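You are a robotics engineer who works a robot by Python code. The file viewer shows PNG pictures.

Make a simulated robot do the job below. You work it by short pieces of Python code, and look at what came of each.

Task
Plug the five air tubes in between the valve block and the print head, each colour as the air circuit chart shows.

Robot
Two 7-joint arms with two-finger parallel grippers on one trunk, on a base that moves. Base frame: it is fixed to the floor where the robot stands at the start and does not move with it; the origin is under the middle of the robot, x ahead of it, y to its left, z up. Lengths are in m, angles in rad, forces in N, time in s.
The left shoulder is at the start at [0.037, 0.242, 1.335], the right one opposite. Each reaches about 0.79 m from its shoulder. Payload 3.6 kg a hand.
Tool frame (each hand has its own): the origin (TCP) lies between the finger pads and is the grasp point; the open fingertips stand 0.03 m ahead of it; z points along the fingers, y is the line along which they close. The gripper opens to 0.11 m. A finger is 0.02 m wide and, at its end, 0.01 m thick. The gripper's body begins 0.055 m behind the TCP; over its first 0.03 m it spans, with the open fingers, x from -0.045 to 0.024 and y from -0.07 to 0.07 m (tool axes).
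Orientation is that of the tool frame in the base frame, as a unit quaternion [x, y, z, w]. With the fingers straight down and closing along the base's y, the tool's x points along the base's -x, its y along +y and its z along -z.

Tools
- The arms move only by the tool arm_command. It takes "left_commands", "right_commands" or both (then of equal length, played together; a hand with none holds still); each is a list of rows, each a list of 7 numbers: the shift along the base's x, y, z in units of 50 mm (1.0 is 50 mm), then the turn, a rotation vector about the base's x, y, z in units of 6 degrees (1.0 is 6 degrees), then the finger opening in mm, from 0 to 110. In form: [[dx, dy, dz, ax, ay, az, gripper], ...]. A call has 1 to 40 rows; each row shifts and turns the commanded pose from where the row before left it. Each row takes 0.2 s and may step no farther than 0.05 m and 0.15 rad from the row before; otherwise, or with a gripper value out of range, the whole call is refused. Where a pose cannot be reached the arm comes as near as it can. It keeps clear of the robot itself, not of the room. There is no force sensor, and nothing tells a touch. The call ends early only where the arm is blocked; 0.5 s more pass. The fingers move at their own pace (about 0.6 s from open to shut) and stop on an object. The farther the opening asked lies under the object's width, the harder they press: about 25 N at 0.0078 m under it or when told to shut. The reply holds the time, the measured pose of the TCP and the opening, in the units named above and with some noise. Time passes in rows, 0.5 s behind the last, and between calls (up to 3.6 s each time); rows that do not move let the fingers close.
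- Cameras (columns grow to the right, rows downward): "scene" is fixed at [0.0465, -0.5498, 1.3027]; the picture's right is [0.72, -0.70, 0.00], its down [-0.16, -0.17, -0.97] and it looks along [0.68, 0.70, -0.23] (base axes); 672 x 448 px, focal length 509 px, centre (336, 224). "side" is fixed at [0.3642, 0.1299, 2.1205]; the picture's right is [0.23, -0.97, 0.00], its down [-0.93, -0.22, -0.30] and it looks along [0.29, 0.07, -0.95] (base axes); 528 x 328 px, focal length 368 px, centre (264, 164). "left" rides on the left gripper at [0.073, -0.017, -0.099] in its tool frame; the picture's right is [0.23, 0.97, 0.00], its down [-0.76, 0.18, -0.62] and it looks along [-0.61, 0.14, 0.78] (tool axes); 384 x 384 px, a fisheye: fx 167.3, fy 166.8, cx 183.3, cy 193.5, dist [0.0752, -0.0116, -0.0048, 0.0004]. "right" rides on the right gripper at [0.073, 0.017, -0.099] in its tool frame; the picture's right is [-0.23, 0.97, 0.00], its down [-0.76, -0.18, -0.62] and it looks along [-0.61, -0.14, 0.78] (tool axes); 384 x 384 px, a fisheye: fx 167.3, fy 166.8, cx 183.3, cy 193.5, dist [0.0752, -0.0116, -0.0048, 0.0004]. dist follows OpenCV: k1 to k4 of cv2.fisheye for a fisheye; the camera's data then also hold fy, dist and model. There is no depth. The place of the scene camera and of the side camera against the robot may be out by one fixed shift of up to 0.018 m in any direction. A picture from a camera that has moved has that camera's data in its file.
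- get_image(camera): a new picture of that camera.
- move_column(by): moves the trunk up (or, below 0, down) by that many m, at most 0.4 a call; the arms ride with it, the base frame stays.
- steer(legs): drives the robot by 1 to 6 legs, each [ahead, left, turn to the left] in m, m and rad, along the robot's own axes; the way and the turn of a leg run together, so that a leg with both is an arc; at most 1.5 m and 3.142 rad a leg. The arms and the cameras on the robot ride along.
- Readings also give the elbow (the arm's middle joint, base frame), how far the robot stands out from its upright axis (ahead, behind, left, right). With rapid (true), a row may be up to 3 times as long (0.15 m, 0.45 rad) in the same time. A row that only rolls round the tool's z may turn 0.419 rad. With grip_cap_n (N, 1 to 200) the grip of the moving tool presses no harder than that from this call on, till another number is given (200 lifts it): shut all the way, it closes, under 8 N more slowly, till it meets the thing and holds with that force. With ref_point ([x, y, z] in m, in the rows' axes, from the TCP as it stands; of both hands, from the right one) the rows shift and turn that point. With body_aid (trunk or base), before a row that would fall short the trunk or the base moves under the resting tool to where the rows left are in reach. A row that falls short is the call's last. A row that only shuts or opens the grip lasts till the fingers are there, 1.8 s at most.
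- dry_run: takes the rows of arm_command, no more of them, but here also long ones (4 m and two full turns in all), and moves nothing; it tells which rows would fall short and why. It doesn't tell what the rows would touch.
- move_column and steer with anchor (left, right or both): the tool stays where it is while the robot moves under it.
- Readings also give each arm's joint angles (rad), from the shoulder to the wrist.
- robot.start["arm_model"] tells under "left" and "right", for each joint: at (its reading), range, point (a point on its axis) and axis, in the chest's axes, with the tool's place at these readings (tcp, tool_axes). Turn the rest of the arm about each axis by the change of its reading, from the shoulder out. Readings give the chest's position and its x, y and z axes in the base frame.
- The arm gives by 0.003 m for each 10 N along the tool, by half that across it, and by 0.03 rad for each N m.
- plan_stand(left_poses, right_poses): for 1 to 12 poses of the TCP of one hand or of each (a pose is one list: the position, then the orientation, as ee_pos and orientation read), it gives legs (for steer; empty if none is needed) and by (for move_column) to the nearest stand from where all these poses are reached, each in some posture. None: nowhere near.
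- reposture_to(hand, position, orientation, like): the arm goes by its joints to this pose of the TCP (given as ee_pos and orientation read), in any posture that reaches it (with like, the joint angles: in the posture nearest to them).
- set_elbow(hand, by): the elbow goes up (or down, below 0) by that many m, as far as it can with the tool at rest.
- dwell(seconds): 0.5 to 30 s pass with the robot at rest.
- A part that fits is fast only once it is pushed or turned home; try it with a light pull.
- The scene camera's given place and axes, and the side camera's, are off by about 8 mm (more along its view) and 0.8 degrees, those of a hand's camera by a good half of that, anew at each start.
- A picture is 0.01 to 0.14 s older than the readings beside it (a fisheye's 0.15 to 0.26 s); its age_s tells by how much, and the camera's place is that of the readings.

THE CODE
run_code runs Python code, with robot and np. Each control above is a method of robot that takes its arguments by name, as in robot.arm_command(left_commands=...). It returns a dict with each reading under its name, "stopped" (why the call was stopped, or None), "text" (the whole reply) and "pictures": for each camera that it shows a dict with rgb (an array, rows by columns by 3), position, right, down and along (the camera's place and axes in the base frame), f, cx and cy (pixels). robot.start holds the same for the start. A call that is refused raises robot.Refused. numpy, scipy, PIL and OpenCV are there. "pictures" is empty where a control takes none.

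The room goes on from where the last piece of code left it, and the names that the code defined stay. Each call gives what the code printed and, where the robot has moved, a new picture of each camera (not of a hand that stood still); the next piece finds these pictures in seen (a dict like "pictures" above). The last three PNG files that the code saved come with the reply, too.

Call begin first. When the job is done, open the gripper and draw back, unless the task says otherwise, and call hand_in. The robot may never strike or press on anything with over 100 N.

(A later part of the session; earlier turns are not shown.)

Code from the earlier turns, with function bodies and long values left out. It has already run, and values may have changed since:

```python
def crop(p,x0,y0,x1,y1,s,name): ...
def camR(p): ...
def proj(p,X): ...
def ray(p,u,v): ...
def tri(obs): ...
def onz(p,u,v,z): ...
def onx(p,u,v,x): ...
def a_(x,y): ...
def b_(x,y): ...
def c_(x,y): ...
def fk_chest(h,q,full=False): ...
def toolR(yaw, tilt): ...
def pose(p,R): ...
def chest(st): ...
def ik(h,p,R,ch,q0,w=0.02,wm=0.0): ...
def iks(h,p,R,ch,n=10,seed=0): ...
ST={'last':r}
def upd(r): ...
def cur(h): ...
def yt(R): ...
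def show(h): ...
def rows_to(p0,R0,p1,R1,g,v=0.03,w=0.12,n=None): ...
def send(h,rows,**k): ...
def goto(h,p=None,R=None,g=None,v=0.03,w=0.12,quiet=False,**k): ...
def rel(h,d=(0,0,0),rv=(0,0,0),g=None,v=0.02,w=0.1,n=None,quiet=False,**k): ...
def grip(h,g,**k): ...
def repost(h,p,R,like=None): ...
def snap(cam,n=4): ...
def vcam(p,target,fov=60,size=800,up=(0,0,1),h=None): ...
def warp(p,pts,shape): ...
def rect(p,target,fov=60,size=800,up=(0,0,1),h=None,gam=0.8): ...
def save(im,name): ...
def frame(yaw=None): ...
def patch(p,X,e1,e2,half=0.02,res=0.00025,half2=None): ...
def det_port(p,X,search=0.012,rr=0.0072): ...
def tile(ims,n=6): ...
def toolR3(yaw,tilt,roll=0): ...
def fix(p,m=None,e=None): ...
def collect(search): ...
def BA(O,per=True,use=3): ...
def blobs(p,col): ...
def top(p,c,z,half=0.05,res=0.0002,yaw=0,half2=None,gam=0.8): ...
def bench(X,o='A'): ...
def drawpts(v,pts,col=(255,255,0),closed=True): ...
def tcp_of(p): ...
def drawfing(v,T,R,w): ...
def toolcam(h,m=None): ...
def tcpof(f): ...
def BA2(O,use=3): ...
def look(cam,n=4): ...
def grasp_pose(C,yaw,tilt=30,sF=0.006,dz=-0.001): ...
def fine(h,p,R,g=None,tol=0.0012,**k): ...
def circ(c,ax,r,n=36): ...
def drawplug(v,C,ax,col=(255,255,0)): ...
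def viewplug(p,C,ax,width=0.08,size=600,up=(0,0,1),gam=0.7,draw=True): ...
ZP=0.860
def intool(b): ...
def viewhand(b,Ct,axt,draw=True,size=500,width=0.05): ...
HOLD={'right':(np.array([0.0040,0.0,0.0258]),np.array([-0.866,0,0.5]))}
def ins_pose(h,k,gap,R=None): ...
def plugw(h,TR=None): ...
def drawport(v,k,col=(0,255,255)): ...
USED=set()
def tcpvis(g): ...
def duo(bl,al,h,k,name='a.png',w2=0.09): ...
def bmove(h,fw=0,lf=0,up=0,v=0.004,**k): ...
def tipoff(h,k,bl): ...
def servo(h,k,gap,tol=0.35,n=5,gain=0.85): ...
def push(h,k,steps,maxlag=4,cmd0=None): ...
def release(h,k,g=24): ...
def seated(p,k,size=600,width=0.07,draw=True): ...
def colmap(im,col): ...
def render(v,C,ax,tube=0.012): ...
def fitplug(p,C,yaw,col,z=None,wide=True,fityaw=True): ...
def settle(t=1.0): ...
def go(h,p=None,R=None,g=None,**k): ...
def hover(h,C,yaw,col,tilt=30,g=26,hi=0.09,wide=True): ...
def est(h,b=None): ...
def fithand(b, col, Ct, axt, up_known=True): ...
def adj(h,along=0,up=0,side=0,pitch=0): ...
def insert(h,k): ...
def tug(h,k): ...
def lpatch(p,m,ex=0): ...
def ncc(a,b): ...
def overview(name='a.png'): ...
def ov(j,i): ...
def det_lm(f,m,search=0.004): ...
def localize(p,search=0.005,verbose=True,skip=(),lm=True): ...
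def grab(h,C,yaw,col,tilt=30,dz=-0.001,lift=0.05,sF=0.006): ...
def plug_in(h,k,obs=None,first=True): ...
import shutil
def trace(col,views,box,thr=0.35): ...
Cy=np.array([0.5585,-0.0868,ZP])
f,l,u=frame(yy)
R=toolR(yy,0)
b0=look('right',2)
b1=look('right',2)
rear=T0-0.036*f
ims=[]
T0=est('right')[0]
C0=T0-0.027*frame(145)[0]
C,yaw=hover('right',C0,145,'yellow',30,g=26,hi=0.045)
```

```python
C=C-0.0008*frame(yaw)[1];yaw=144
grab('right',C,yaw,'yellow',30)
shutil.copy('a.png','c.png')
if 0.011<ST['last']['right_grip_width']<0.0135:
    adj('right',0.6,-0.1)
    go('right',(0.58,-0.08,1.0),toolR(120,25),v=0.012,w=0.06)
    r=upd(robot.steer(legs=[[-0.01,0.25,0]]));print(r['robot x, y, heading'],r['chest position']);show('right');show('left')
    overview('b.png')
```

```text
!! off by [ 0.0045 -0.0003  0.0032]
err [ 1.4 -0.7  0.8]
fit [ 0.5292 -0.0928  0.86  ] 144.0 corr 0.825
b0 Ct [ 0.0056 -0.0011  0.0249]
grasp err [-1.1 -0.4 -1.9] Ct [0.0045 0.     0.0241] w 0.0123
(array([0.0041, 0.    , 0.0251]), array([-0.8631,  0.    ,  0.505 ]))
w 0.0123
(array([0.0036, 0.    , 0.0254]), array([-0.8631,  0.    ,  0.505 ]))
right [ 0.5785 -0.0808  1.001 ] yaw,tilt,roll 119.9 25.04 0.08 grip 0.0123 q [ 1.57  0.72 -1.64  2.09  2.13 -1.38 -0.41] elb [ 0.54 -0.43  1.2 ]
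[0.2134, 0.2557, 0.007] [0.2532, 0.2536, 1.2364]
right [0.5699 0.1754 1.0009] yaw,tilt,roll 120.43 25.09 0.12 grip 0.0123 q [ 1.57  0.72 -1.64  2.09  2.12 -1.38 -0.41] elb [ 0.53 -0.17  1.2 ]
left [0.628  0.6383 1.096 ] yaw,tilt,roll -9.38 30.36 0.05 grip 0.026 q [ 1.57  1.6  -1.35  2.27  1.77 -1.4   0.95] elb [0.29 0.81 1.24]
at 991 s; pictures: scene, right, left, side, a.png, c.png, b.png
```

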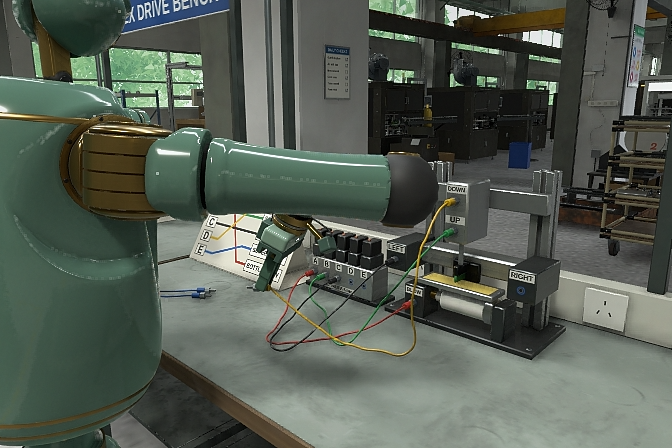

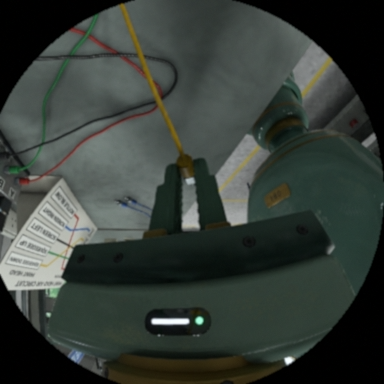

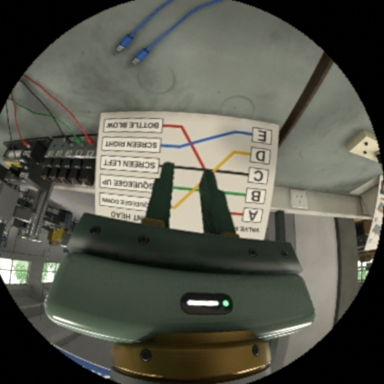

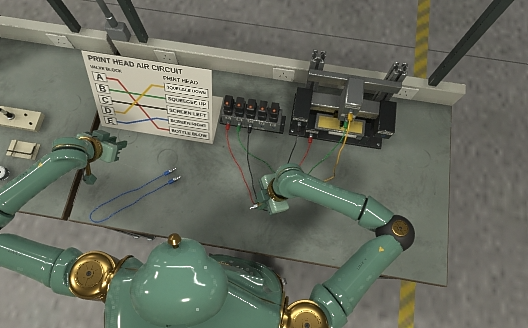

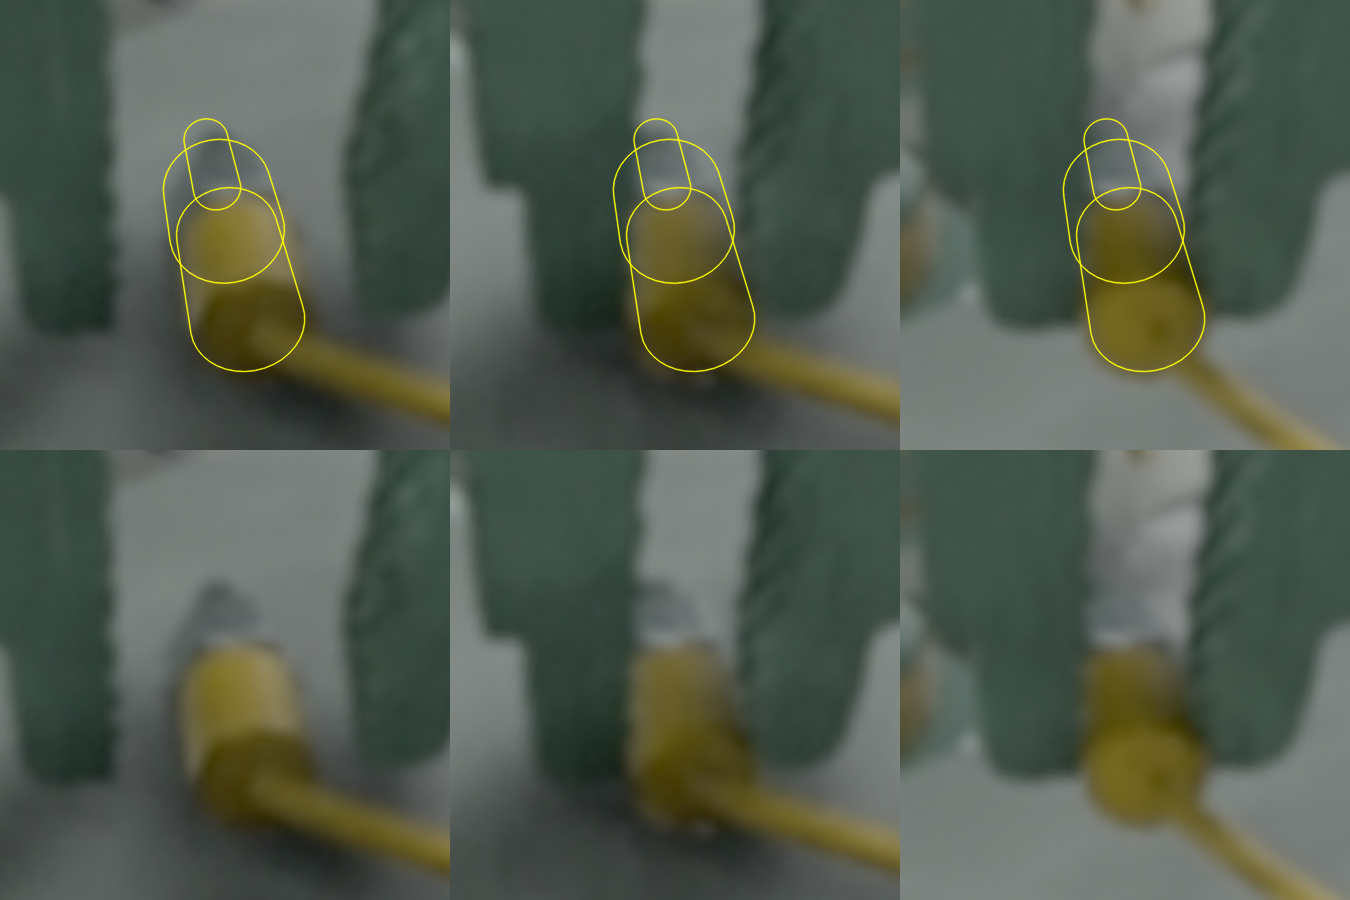

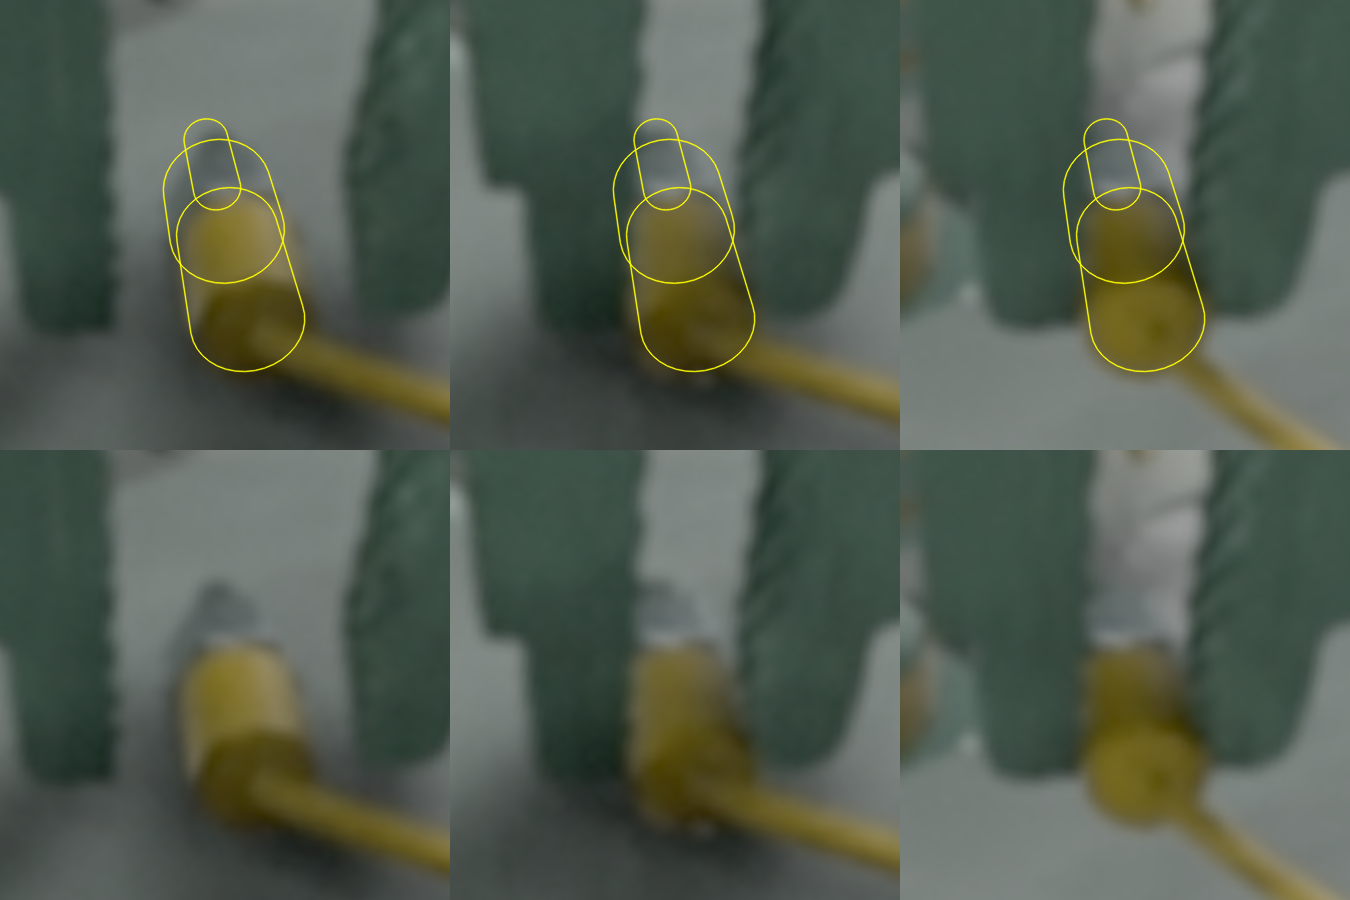

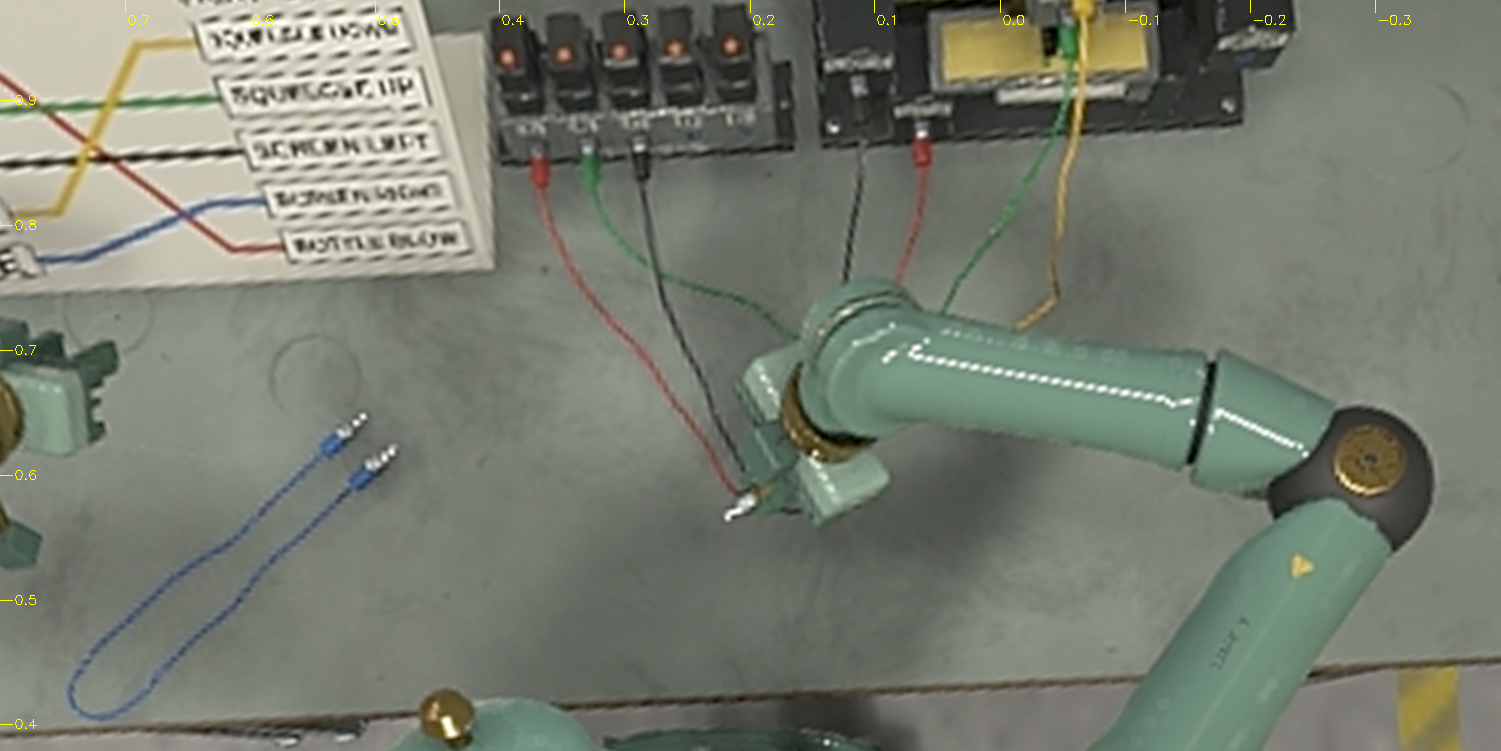

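```python
HOLD['right']=(np.array([0.0038,0,0.0261]),HOLD['right'][1])
go('right',(0.67,0.23,1.0),toolR(70,30),v=0.012,w=0.06)
go('right',(0.75,0.245,0.97),toolR(20,30),v=0.012,w=0.06)
T,R=ins_pose('right','D',0.02)
go('right',T,R,v=0.008,w=0.05)
overview('b.png')
bl=localize(look('right'));duo(bl,None,'right','D','d.png')
```

```text
right [0.6695 0.2273 1.001 ] yaw,tilt,roll 70.13 30.32 -0.18 grip 0.0123 q [ 1.57  0.59 -1.66  1.94  1.64 -1.1   0.47] elb [ 0.55 -0.13  1.2 ]
right [0.7502 0.2458 0.9699] yaw,tilt,roll 19.74 29.5 -0.08 grip 0.0123 q [ 1.56  0.32 -1.74  1.66  1.34 -1.35  1.55] elb [ 0.58 -0.06  1.2 ]
right [0.7932 0.2413 0.9199] yaw,tilt,roll 2.97 30.38 0.02 grip 0.0123 q [ 1.46  0.18 -1.76  1.37  1.25 -1.36  1.75] elb [ 0.58 -0.01  1.16]
loc right ['D', 'lA', 'lB', 'lC', 'lBLOW'] e [ 0.47 -1.87 -0.41  0.17  0.1   0.33] res [-0.37  0.07  0.    0.    0.21  0.01  0.06 -0.13  0.31 -0.13] sd [0.5  0.41 0.32]
tip in port frame mm [-19.14   1.56  -0.77] axis [0.06 0.12]
at 1009 s; pictures: scene, right, side, b.png, d.png
```

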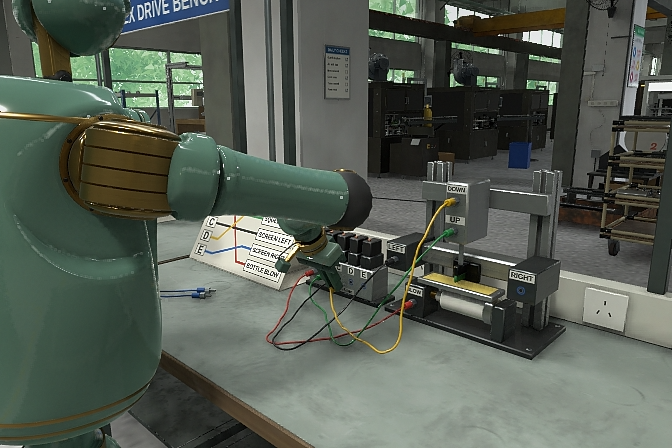

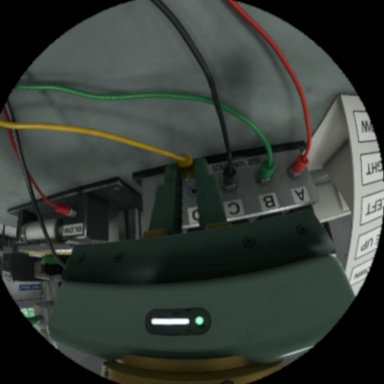

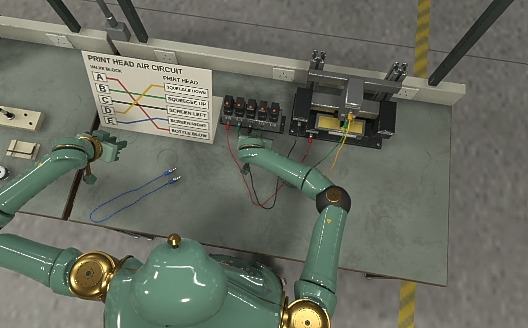

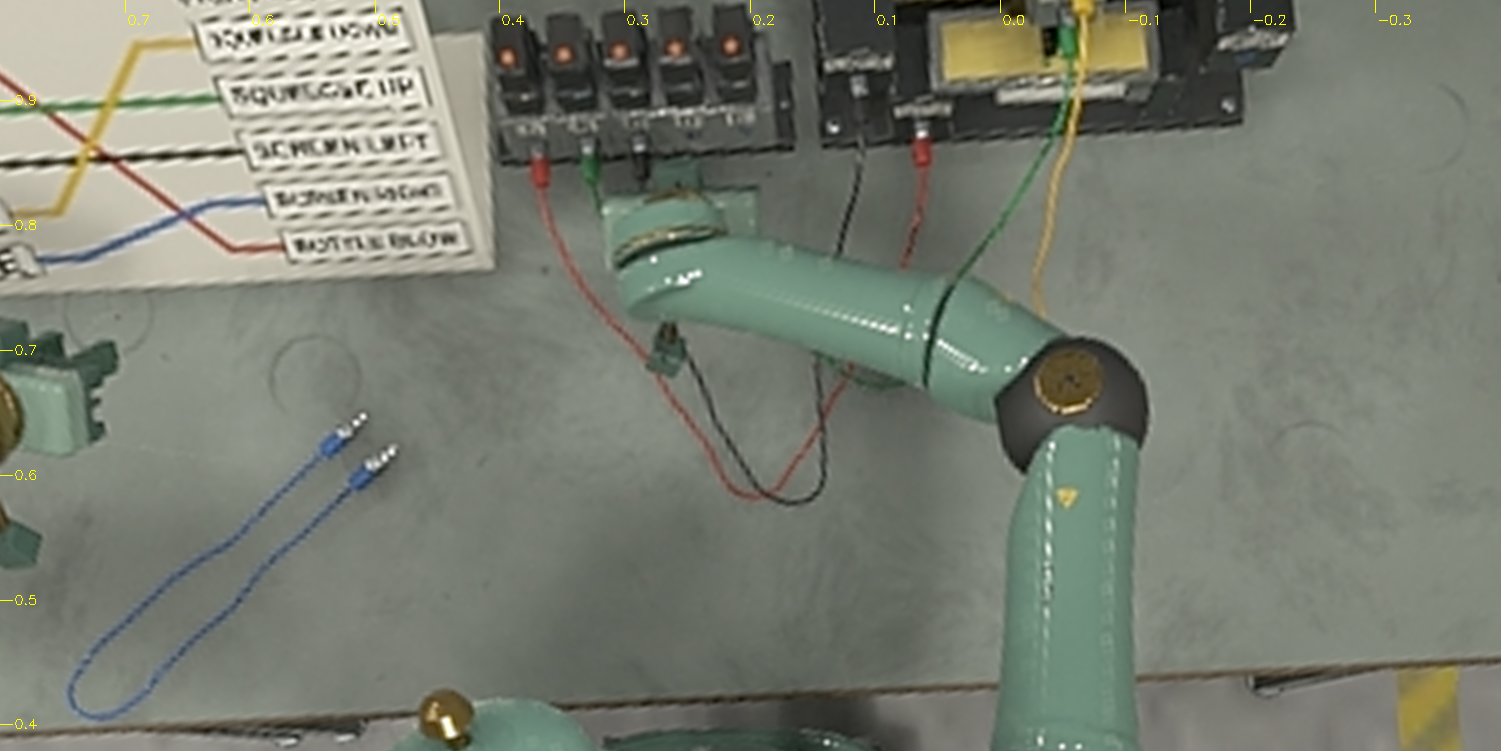

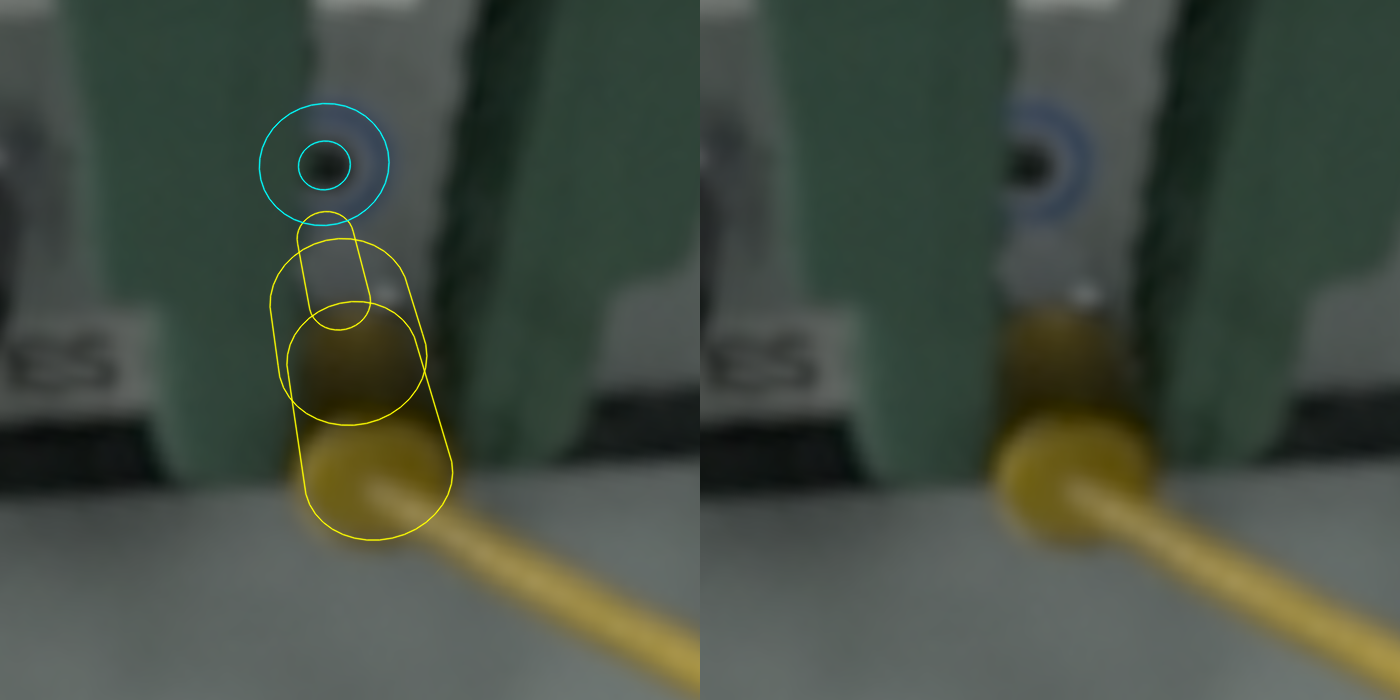

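```python
USED.add('D')
ok=plug_in('right','D')
```

```text
tip [-18.82   1.86  -0.9 ] ['lA', 'lB', 'lC', 'lBLOW']
 tip [-12.1  -0.7  -0.1] ['lA', 'lB', 'lC', 'lBLOW']
 tip [-12.11  -0.7   -0.08] ['lA', 'lB', 'lC', 'lBLOW']
 tip [-4.65  0.08 -0.1 ] ['lA', 'lB', 'lC', 'lBLOW']
 tip [-4.67  0.06 -0.11] ['lA', 'lB', 'lC', 'lBLOW']
 tip [-3.13  0.09  0.46] ['lA', 'lB', 'lC', 'lBLOW']
cmd -0.2 tip [0.22 0.14 0.73] lag -0.4 ytr [ 3.02 30.32  0.14] w 0.0123 4
cmd 2.8 tip [ 2.13 -0.16  0.47] lag 0.7 ytr [ 3.1  30.04  0.09] w 0.0123 4
cmd 5.8 tip [ 4.26 -0.08  0.26] lag 1.6 ytr [ 3.15 30.03  0.12] w 0.0123 4
cmd 8.8 tip [ 7.77 -0.01  0.25] lag 1.1 ytr [ 3.13 29.93  0.1 ] w 0.0123 4
cmd 11.8 tip [ 8.73 -0.34  0.32] lag 3.1 ytr [ 3.05 29.82  0.03] w 0.0123 5
cmd 14.8 tip [10.38 -0.23  0.35] lag 4.5 ytr [ 3.03 29.66  0.13] w 0.0123 5
cmd 17.8 tip [13.85 -0.18  0.33] lag 4.0 ytr [ 3.13 29.76  0.18] w 0.0123 5
cmd 19.8 tip [15.21 -0.09  0.34] lag 4.6 ytr [ 2.86 29.62  0.1 ] w 0.0123 5
cmd 21.8 tip [15.46  0.16  0.29] lag 6.4 ytr [ 2.84 29.47 -0.1 ] w 0.0123 5
cmd 23.8 tip [15.41  0.28  0.21] lag 8.4 ytr [ 3.06 29.18 -0.07] w 0.0123 5
home
home 15.41 pulled 15.32 pushed 15.47 eased 15.35
tip in port frame mm [15.35  0.22  0.47] axis [-0.05 -0.58]
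at 1044 s; pictures: scene, right, side, b.png, a.png
```

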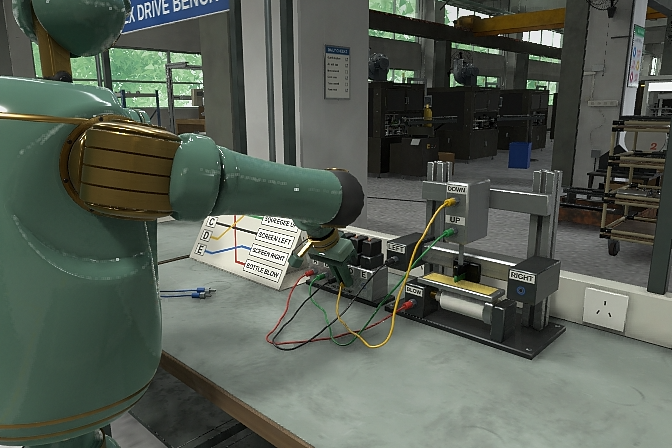

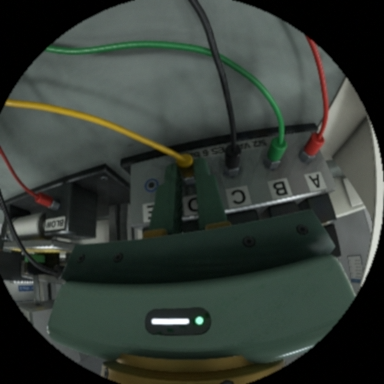

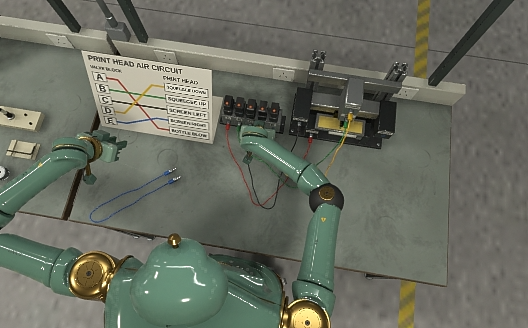

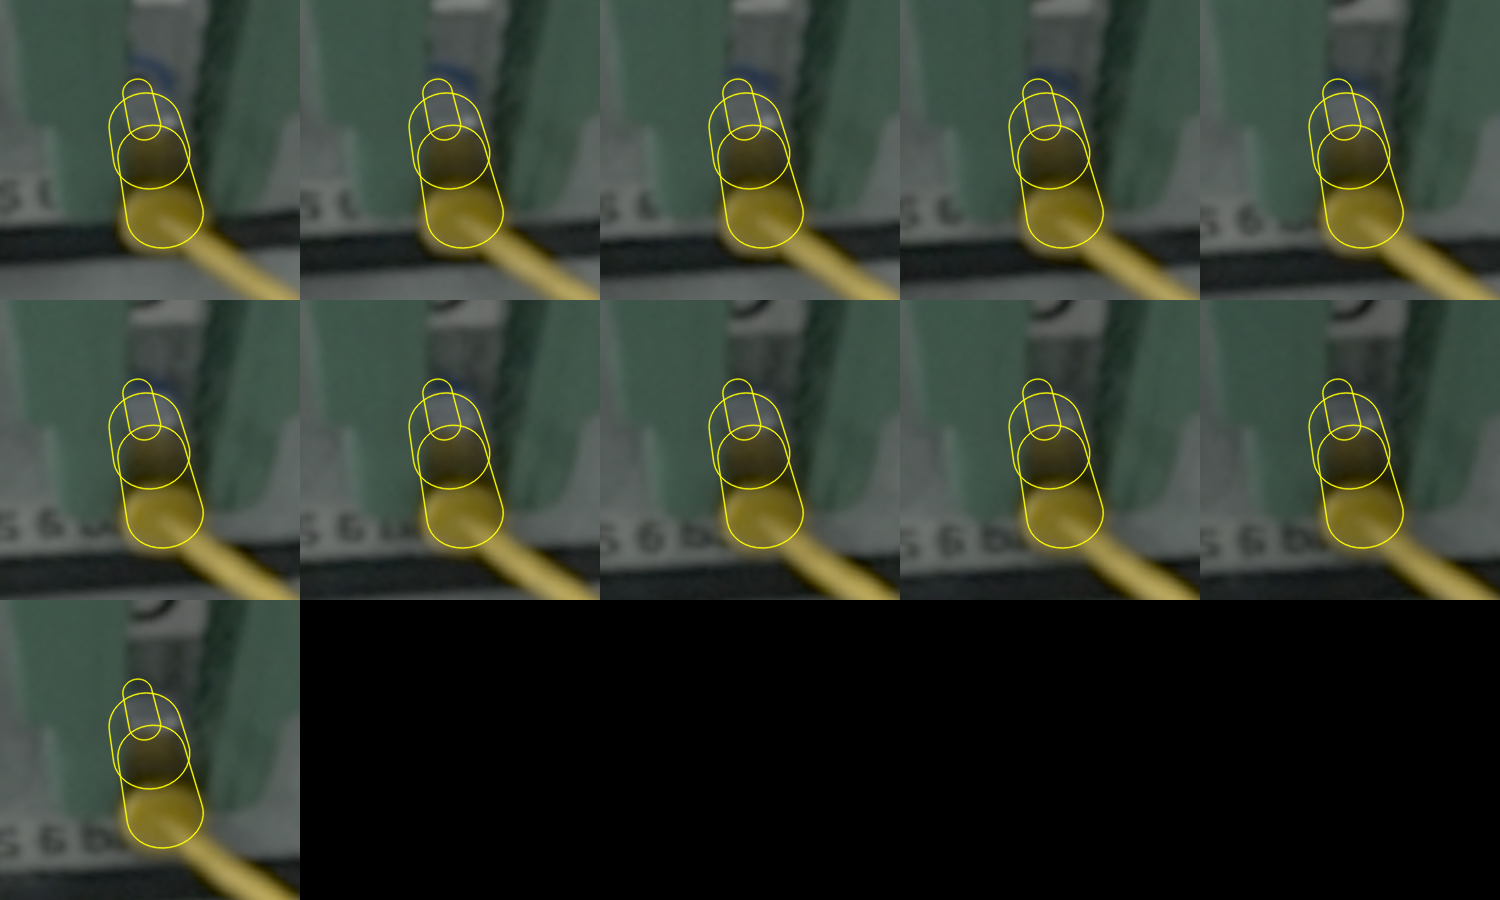

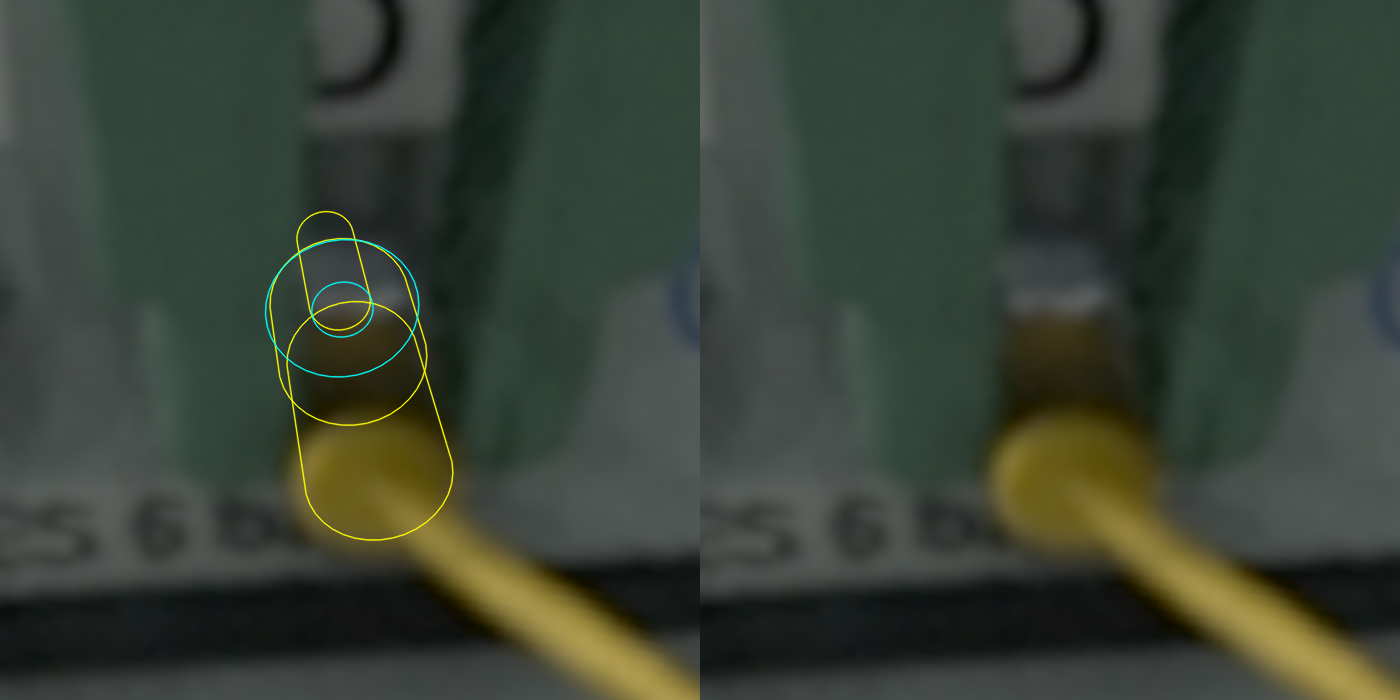

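```python
release('right','D')
go('right',(0.68,0.22,1.06),toolR(3,30),26)
go('left',(0.60,0.60,0.97),toolR(-47,15),26)
b=look('left',5);save(top(b,(0.58,0.555),ZP,half=0.09,res=0.0002,yaw=-47),'a.png')
B1,y1_=fitplug(b,(0.624,0.535),-47,'blue');B2,y2_=fitplug(b,(0.597,0.512),-47,'blue')
c0=chest(ST['last']);q=np.array(ST['last']['right_joint angles'])
T,R=grasp_pose(B2,y2_)
for dy in(0.15,0.2,0.25,0.3,0.35):
    ch=(c0[0]+[-0.015,dy,0],c0[1]);print(dy,[np.round(a,2) for a in ik('right',T,R,ch,q)],[np.round(a,2) for a in ik('right',T,R,ch,np.array([1.0,0.3,-1.2,1.7,1.0,-1.8,2.0]),wm=0.05)])
```

```text
right [0.6805 0.2177 1.0592] yaw,tilt,roll 2.86 29.91 0.07 grip 0.0265 q [ 1.82  0.37 -1.74  2.01  1.64 -1.73  2.19] elb [ 0.57 -0.07  1.27]
left [0.6022 0.5987 0.9718] yaw,tilt,roll -47.37 14.91 -0.24 grip 0.026 q [ 1.35  1.44 -1.49  2.15  1.8  -1.33  0.26] elb [0.34 0.8  1.21]
fit [0.6227 0.5376 0.86  ] -48.7 corr 0.971
fit [0.5959 0.5142 0.86  ] -48.8 corr 0.975
0.15 [array([ 1.45, -0.4 , -1.97,  1.12,  1.83, -1.87,  3.  ]), np.float64(0.03), np.float64(0.0), array([0.53, 0.31, 1.16])] [array([ 0.72, -0.4 , -1.17,  1.2 ,  1.  , -2.6 ,  3.  ]), np.float64(0.01), np.float64(0.0), array([0.43, 0.31, 1.01])]
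0.2 [array([ 1.75, -0.4 , -2.27,  1.36,  2.03, -1.51,  3.  ]), np.float64(0.02), np.float64(0.0), array([0.54, 0.36, 1.23])] [array([ 0.48, -0.4 , -0.92,  1.38,  0.65, -2.69,  2.78]), np.float64(0.0), np.float64(0.0), array([0.38, 0.36, 0.98])]
0.25 [array([ 1.92, -0.4 , -2.43,  1.55,  2.05, -1.27,  3.  ]), np.float64(0.02), np.float64(0.0), array([0.54, 0.4 , 1.28])] [array([ 0.29, -0.39, -0.76,  1.58,  0.29, -2.54,  2.41]), np.float64(0.0), np.float64(0.02), array([0.33, 0.4 , 0.96])]
0.3 [array([ 2.03, -0.4 , -2.56,  1.71,  2.  , -1.05,  3.  ]), np.float64(0.01), np.float64(0.0), array([0.53, 0.45, 1.31])] [array([ 0.23, -0.31, -0.69,  1.75,  0.26, -2.52,  2.27]), np.float64(0.0), np.float64(0.09), array([0.32, 0.42, 0.95])]
0.35 [array([ 2.03, -0.25, -2.57,  1.82,  1.9 , -1.08,  3.  ]), np.float64(0.02), np.float64(0.0), array([0.55, 0.46, 1.31])] [array([ 0.18, -0.23, -0.61,  1.89,  0.26, -2.49,  2.15]), np.float64(0.0), np.float64(0.18), array([0.3 , 0.45, 0.94])]
at 1056 s; pictures: scene, right, left, side, a.png
```

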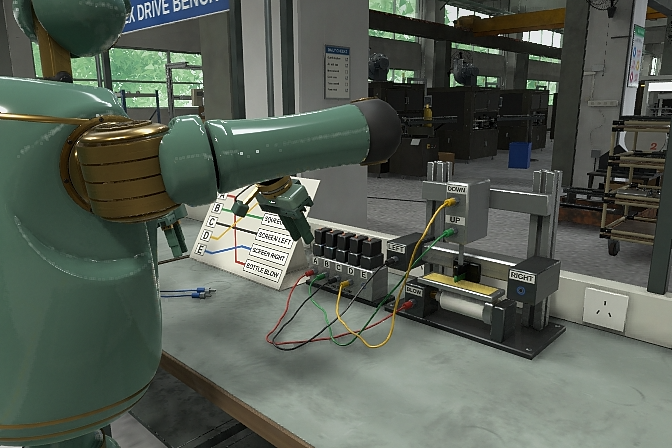

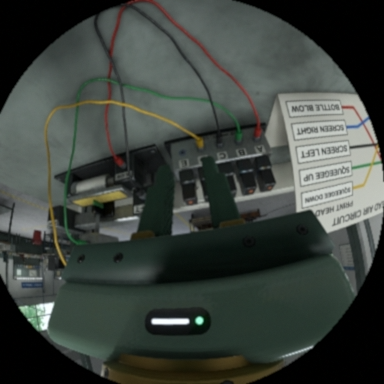

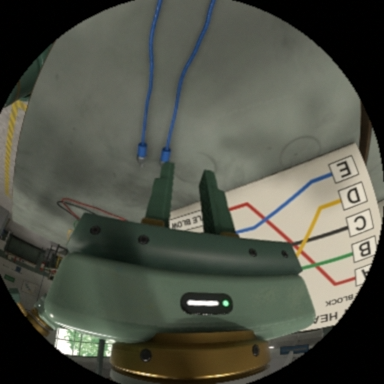

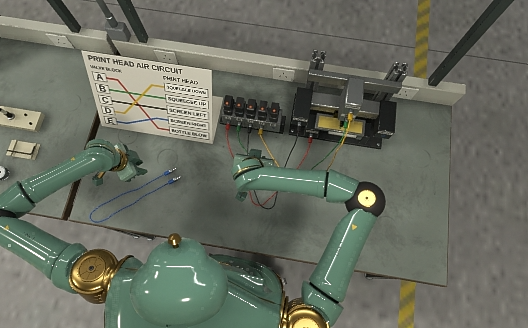

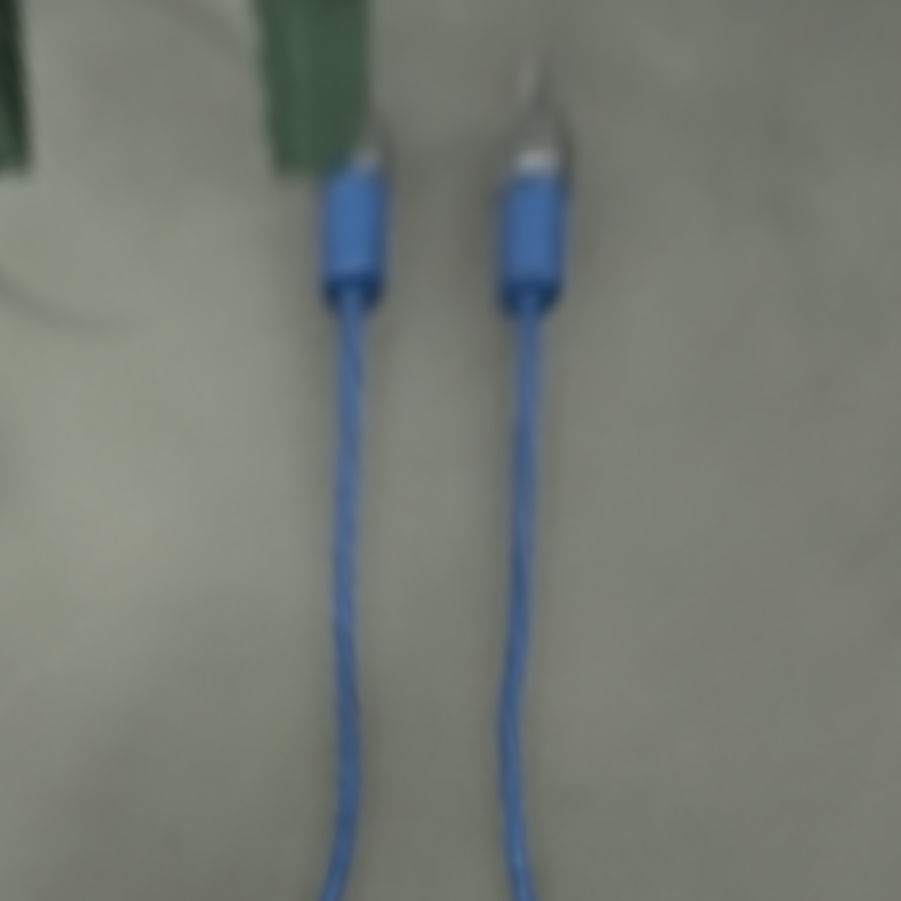

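```python
T,R=grasp_pose(B2,y2_)
qo=np.array([1.6,0.2,-2.0,1.6,-2.2,1.4,-1.3])
for dy in(0.2,0.25,0.3,0.35):
    ch=(c0[0]+[-0.03,dy,0],c0[1]);print(dy,[np.round(a,2) for a in ik('right',T,R,ch,qo,wm=0.03)],'| flipped',[np.round(a,2) for a in ik('right',T,toolR(y2_+180,0),ch,q,wm=0.03)])
for dy in(-0.14,-0.25):
    ch=(c0[0]+[0.01,dy,0],c0[1])
    for p in[(0.83,-0.167,1.005),(0.75,-0.17,1.05),(0.65,-0.15,1.12)]:print(dy,p,[np.round(a,2) for a in ik('right',p,toolR(3,30),ch,np.array([1.7,0.6,-2.0,1.6,-2.2,1.0,-2.4]),wm=0.03)])
```

```text
0.2 [array([ 1.57, -0.33, -2.1 ,  1.33, -2.42,  1.83, -1.1 ]), np.float64(0.0), np.float64(0.07), array([0.53, 0.34, 1.19])] | flipped [array([ 1.29,  0.01, -1.61,  1.44,  1.74, -1.78, -0.27]), np.float64(0.0), np.float64(0.41), array([0.53, 0.24, 1.11])]
0.25 [array([ 1.63, -0.19, -2.14,  1.54, -2.41,  1.78, -1.  ]), np.float64(0.0), np.float64(0.21), array([0.54, 0.35, 1.2 ])] | flipped [array([ 1.3 ,  0.17, -1.63,  1.6 ,  1.74, -1.76, -0.28]), np.float64(0.0), np.float64(0.57), array([0.53, 0.24, 1.12])]
0.3 [array([ 1.68, -0.06, -2.19,  1.71, -2.43,  1.73, -0.93]), np.float64(0.0), np.float64(0.34), array([0.55, 0.36, 1.22])] | flipped [array([ 1.31,  0.32, -1.64,  1.73,  1.73, -1.74, -0.31]), np.float64(0.0), np.float64(0.72), array([0.53, 0.24, 1.12])]
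0.35 [array([ 1.71,  0.07, -2.23,  1.85, -2.48,  1.69, -0.88]), np.float64(0.0), np.float64(0.33), array([0.56, 0.36, 1.23])] | flipped [array([ 1.32,  0.48, -1.65,  1.83,  1.71, -1.71, -0.37]), np.float64(0.0), np.float64(0.68), array([0.52, 0.25, 1.13])]
-0.14 (0.83, -0.167, 1.005) [array([ 1.82,  0.83, -1.98,  1.61, -2.19,  1.05, -2.51]), np.float64(0.0), np.float64(0.49), array([ 0.51, -0.34,  1.25])]
-0.14 (0.75, -0.17, 1.05) [array([ 1.94,  1.05, -1.95,  2.  , -2.32,  1.26, -2.46]), np.float64(0.0), np.float64(0.52), array([ 0.46, -0.38,  1.27])]
-0.14 (0.65, -0.15, 1.12) [array([ 2.1 ,  1.2 , -1.83,  2.38, -2.32,  1.59, -2.44]), np.float64(0.0), np.float64(0.13), array([ 0.41, -0.41,  1.28])]
-0.25 (0.83, -0.167, 1.005) [array([ 1.83,  0.57, -1.99,  1.6 , -2.27,  1.13, -2.28]), np.float64(0.0), np.float64(0.57), array([ 0.56, -0.38,  1.26])]
-0.25 (0.75, -0.17, 1.05) [array([ 1.96,  0.73, -1.98,  1.99, -2.36,  1.32, -2.16]), np.float64(0.0), np.float64(0.5), array([ 0.53, -0.42,  1.29])]
-0.25 (0.65, -0.15, 1.12) [array([ 2.17,  0.77, -1.9 ,  2.34, -2.3 ,  1.57, -2.04]), np.float64(0.0), np.float64(0.17), array([ 0.5 , -0.43,  1.34])]
at 1056 s; pictures: none, as the robot has not moved
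```

```python
go('left',(0.60,0.56,1.10),toolR(-30,30),26)
go('right',(0.64,0.10,1.17),toolR(-10,30),26)
ch=chest(ST['last']);p=(0.63,0.08,1.15);R=toolR(-25,30)
q,e,m,el=ik('right',p,R,ch,np.array([2.0,0.6,-2.0,2.2,-2.3,1.7,-1.6]),wm=0.03);print(q,e,m,el)
repost('right',p,R,q)
r=upd(robot.steer(legs=[[-0.03,0,0],[0,0.30,0]]));print(r['robot x, y, heading'],r['chest position'],r['stopped']);show('right');show('left')
```

```text
left [0.5954 0.5594 1.1003] yaw,tilt,roll -29.92 29.92 0.32 grip 0.026 q [ 1.51  1.55 -1.26  2.42  1.88 -1.39  0.77] elb [0.31 0.81 1.23]
right [0.6386 0.1019 1.1698] yaw,tilt,roll -10.13 30.15 -0.12 grip 0.0265 q [ 2.18  0.7  -1.72  2.27  2.05 -1.87  2.33] elb [ 0.5  -0.16  1.35]
[ 2.2879  0.6687 -1.9086  2.2903 -2.2416  1.8476 -1.7232] 2.241099777716585e-06 0.2230074529152999 [ 0.4952 -0.1587  1.375 ]
right [0.6302 0.0798 1.1498] yaw,tilt,roll -24.88 30.04 -0.02 grip 0.0265 q [ 2.3   0.67 -1.91  2.29 -2.23  1.84 -1.72] elb [ 0.49 -0.16  1.37]
[0.1843, 0.5577, 0.007] [0.2231, 0.5573, 1.2342] None
right [0.5978 0.3859 1.1511] yaw,tilt,roll -24.8 30.07 -0.16 grip 0.0265 q [ 2.3   0.67 -1.91  2.29 -2.23  1.84 -1.72] elb [0.46 0.14 1.37]
left [0.562  0.865  1.1006] yaw,tilt,roll -29.67 30.13 -0.17 grip 0.026 q [ 1.51  1.55 -1.26  2.42  1.88 -1.38  0.77] elb [0.27 1.11 1.24]
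at 1071 s; pictures: scene, right, left, side
```

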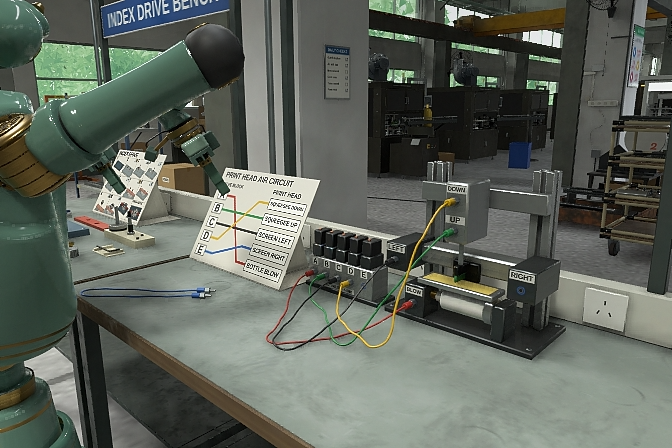

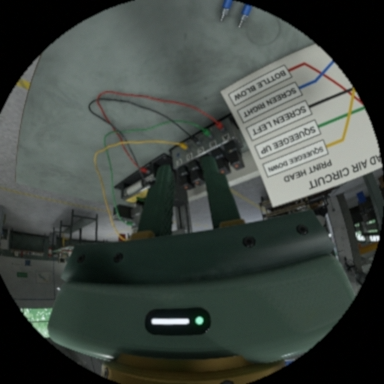

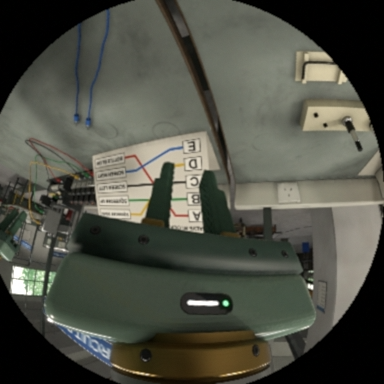

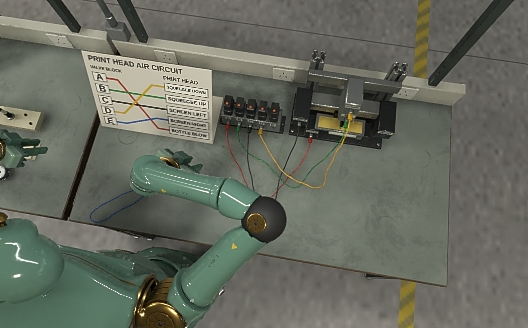

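```python
go('right',(0.62,0.24,1.12),toolR(-30,30),26)
go('left',(0.60,0.65,1.02),toolR(-45,30),26)
C,yaw=hover('left',B1,y1_,'blue',30,g=26,hi=0.07)
```

```text
right [0.6216 0.2388 1.1194] yaw,tilt,roll -29.89 29.78 0.28 grip 0.0265 q [ 2.35  1.12 -2.15  2.29 -2.39  1.75 -2.01] elb [0.38 0.05 1.32]
left [0.6002 0.6492 1.0217] yaw,tilt,roll -44.93 29.77 -0.11 grip 0.026 q [ 1.41  0.78 -1.43  2.27  1.48 -1.48  1.14] elb [0.47 1.   1.17]
left [0.6168 0.5447 0.9145] yaw,tilt,roll -48.79 29.92 -0.05 grip 0.026 q [ 1.2   0.42 -1.54  1.92  1.16 -1.36  1.09] elb [0.5 0.9 1.1]
fit [0.6238 0.5378 0.86  ] -49.1 corr 0.988
at 1086 s; pictures: scene, right, left, side, a.png
```

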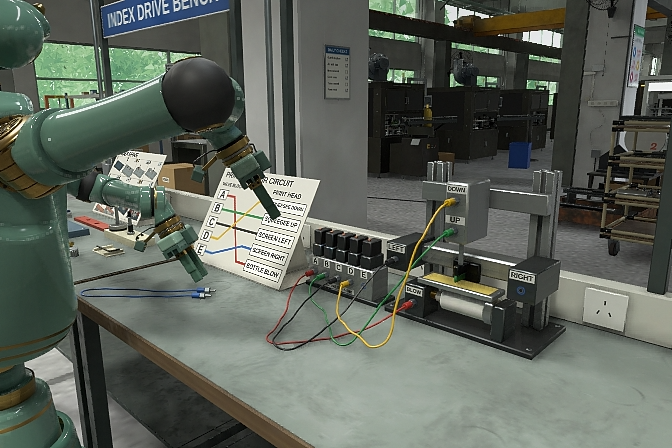

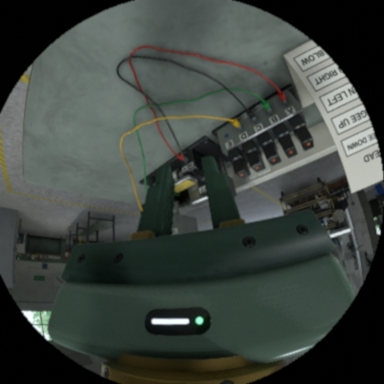

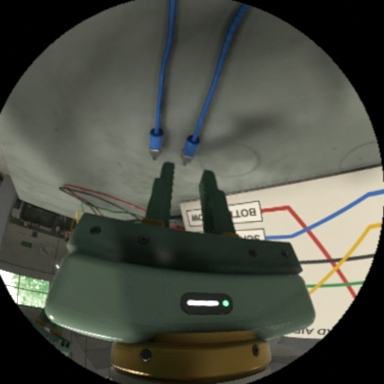

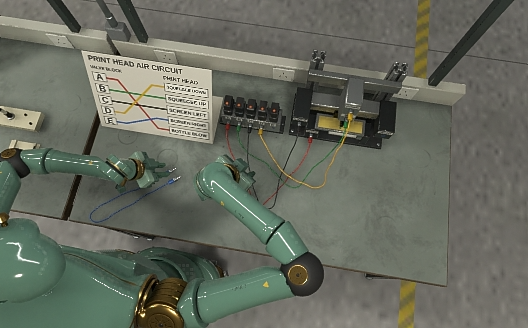

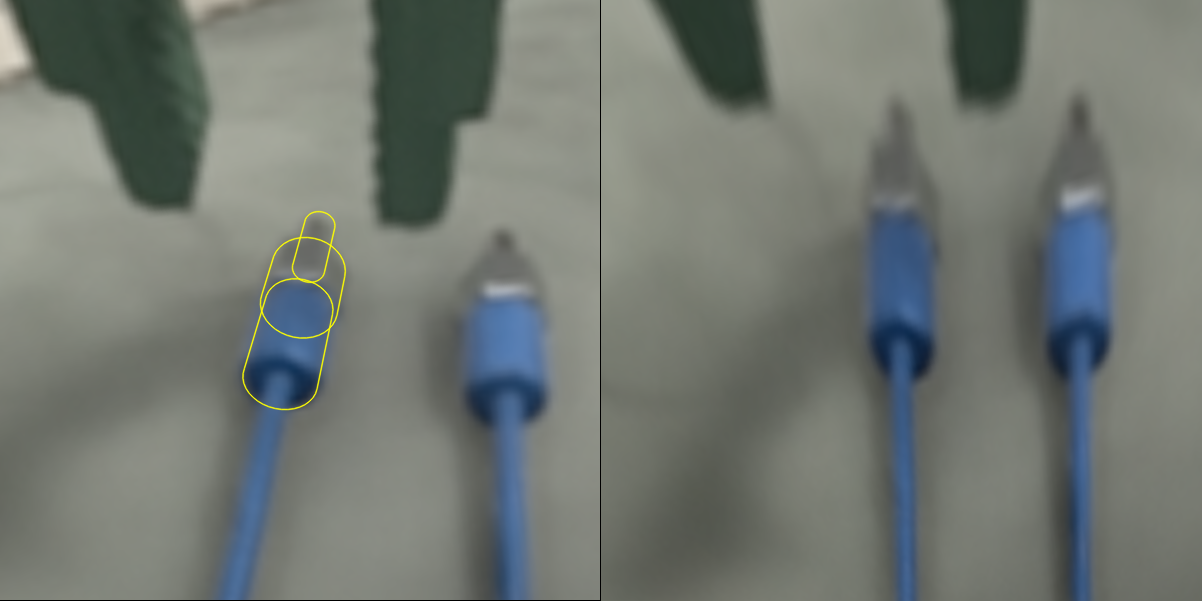

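```python
grab('left',C,yaw,'blue',30,lift=0.04)
shutil.copy('a.png','c.png')
if 0.011<ST['last']['left_grip_width']<0.0135:
    adj('left',1.0,0)
    go('left',(0.68,0.67,0.935),toolR(-15,30),v=0.012,w=0.06)
    go('left',(0.675,0.81,0.945),toolR(10,30),v=0.012,w=0.06)
    overview('b.png')
```

```text
err [-0.3  0.1 -0.3]
fit [0.6227 0.5381 0.86  ] -49.1 corr 0.982
b0 Ct [ 0.0059 -0.001   0.0258]
grasp err [ 0.7 -0.1 -0.2] Ct [0.005  0.     0.0257] w 0.0117
(array([0.0046, 0.    , 0.0266]), array([-0.8664,  0.    ,  0.4993]))
w 0.0117
(array([0.0037, 0.    , 0.0271]), array([-0.8664,  0.    ,  0.4993]))
left [0.6805 0.6686 0.9342] yaw,tilt,roll -15.33 29.99 0.54 grip 0.0117 q [ 1.23  0.63 -1.46  1.94  1.16 -1.54  1.54] elb [0.48 0.96 1.12]
left [0.6728 0.8111 0.945 ] yaw,tilt,roll 9.99 29.99 -0.42 grip 0.0117 q [ 1.21  0.95 -1.41  2.06  1.19 -1.61  1.82] elb [0.42 1.03 1.14]
at 1108 s; pictures: scene, left, side, a.png, c.png, b.png
```

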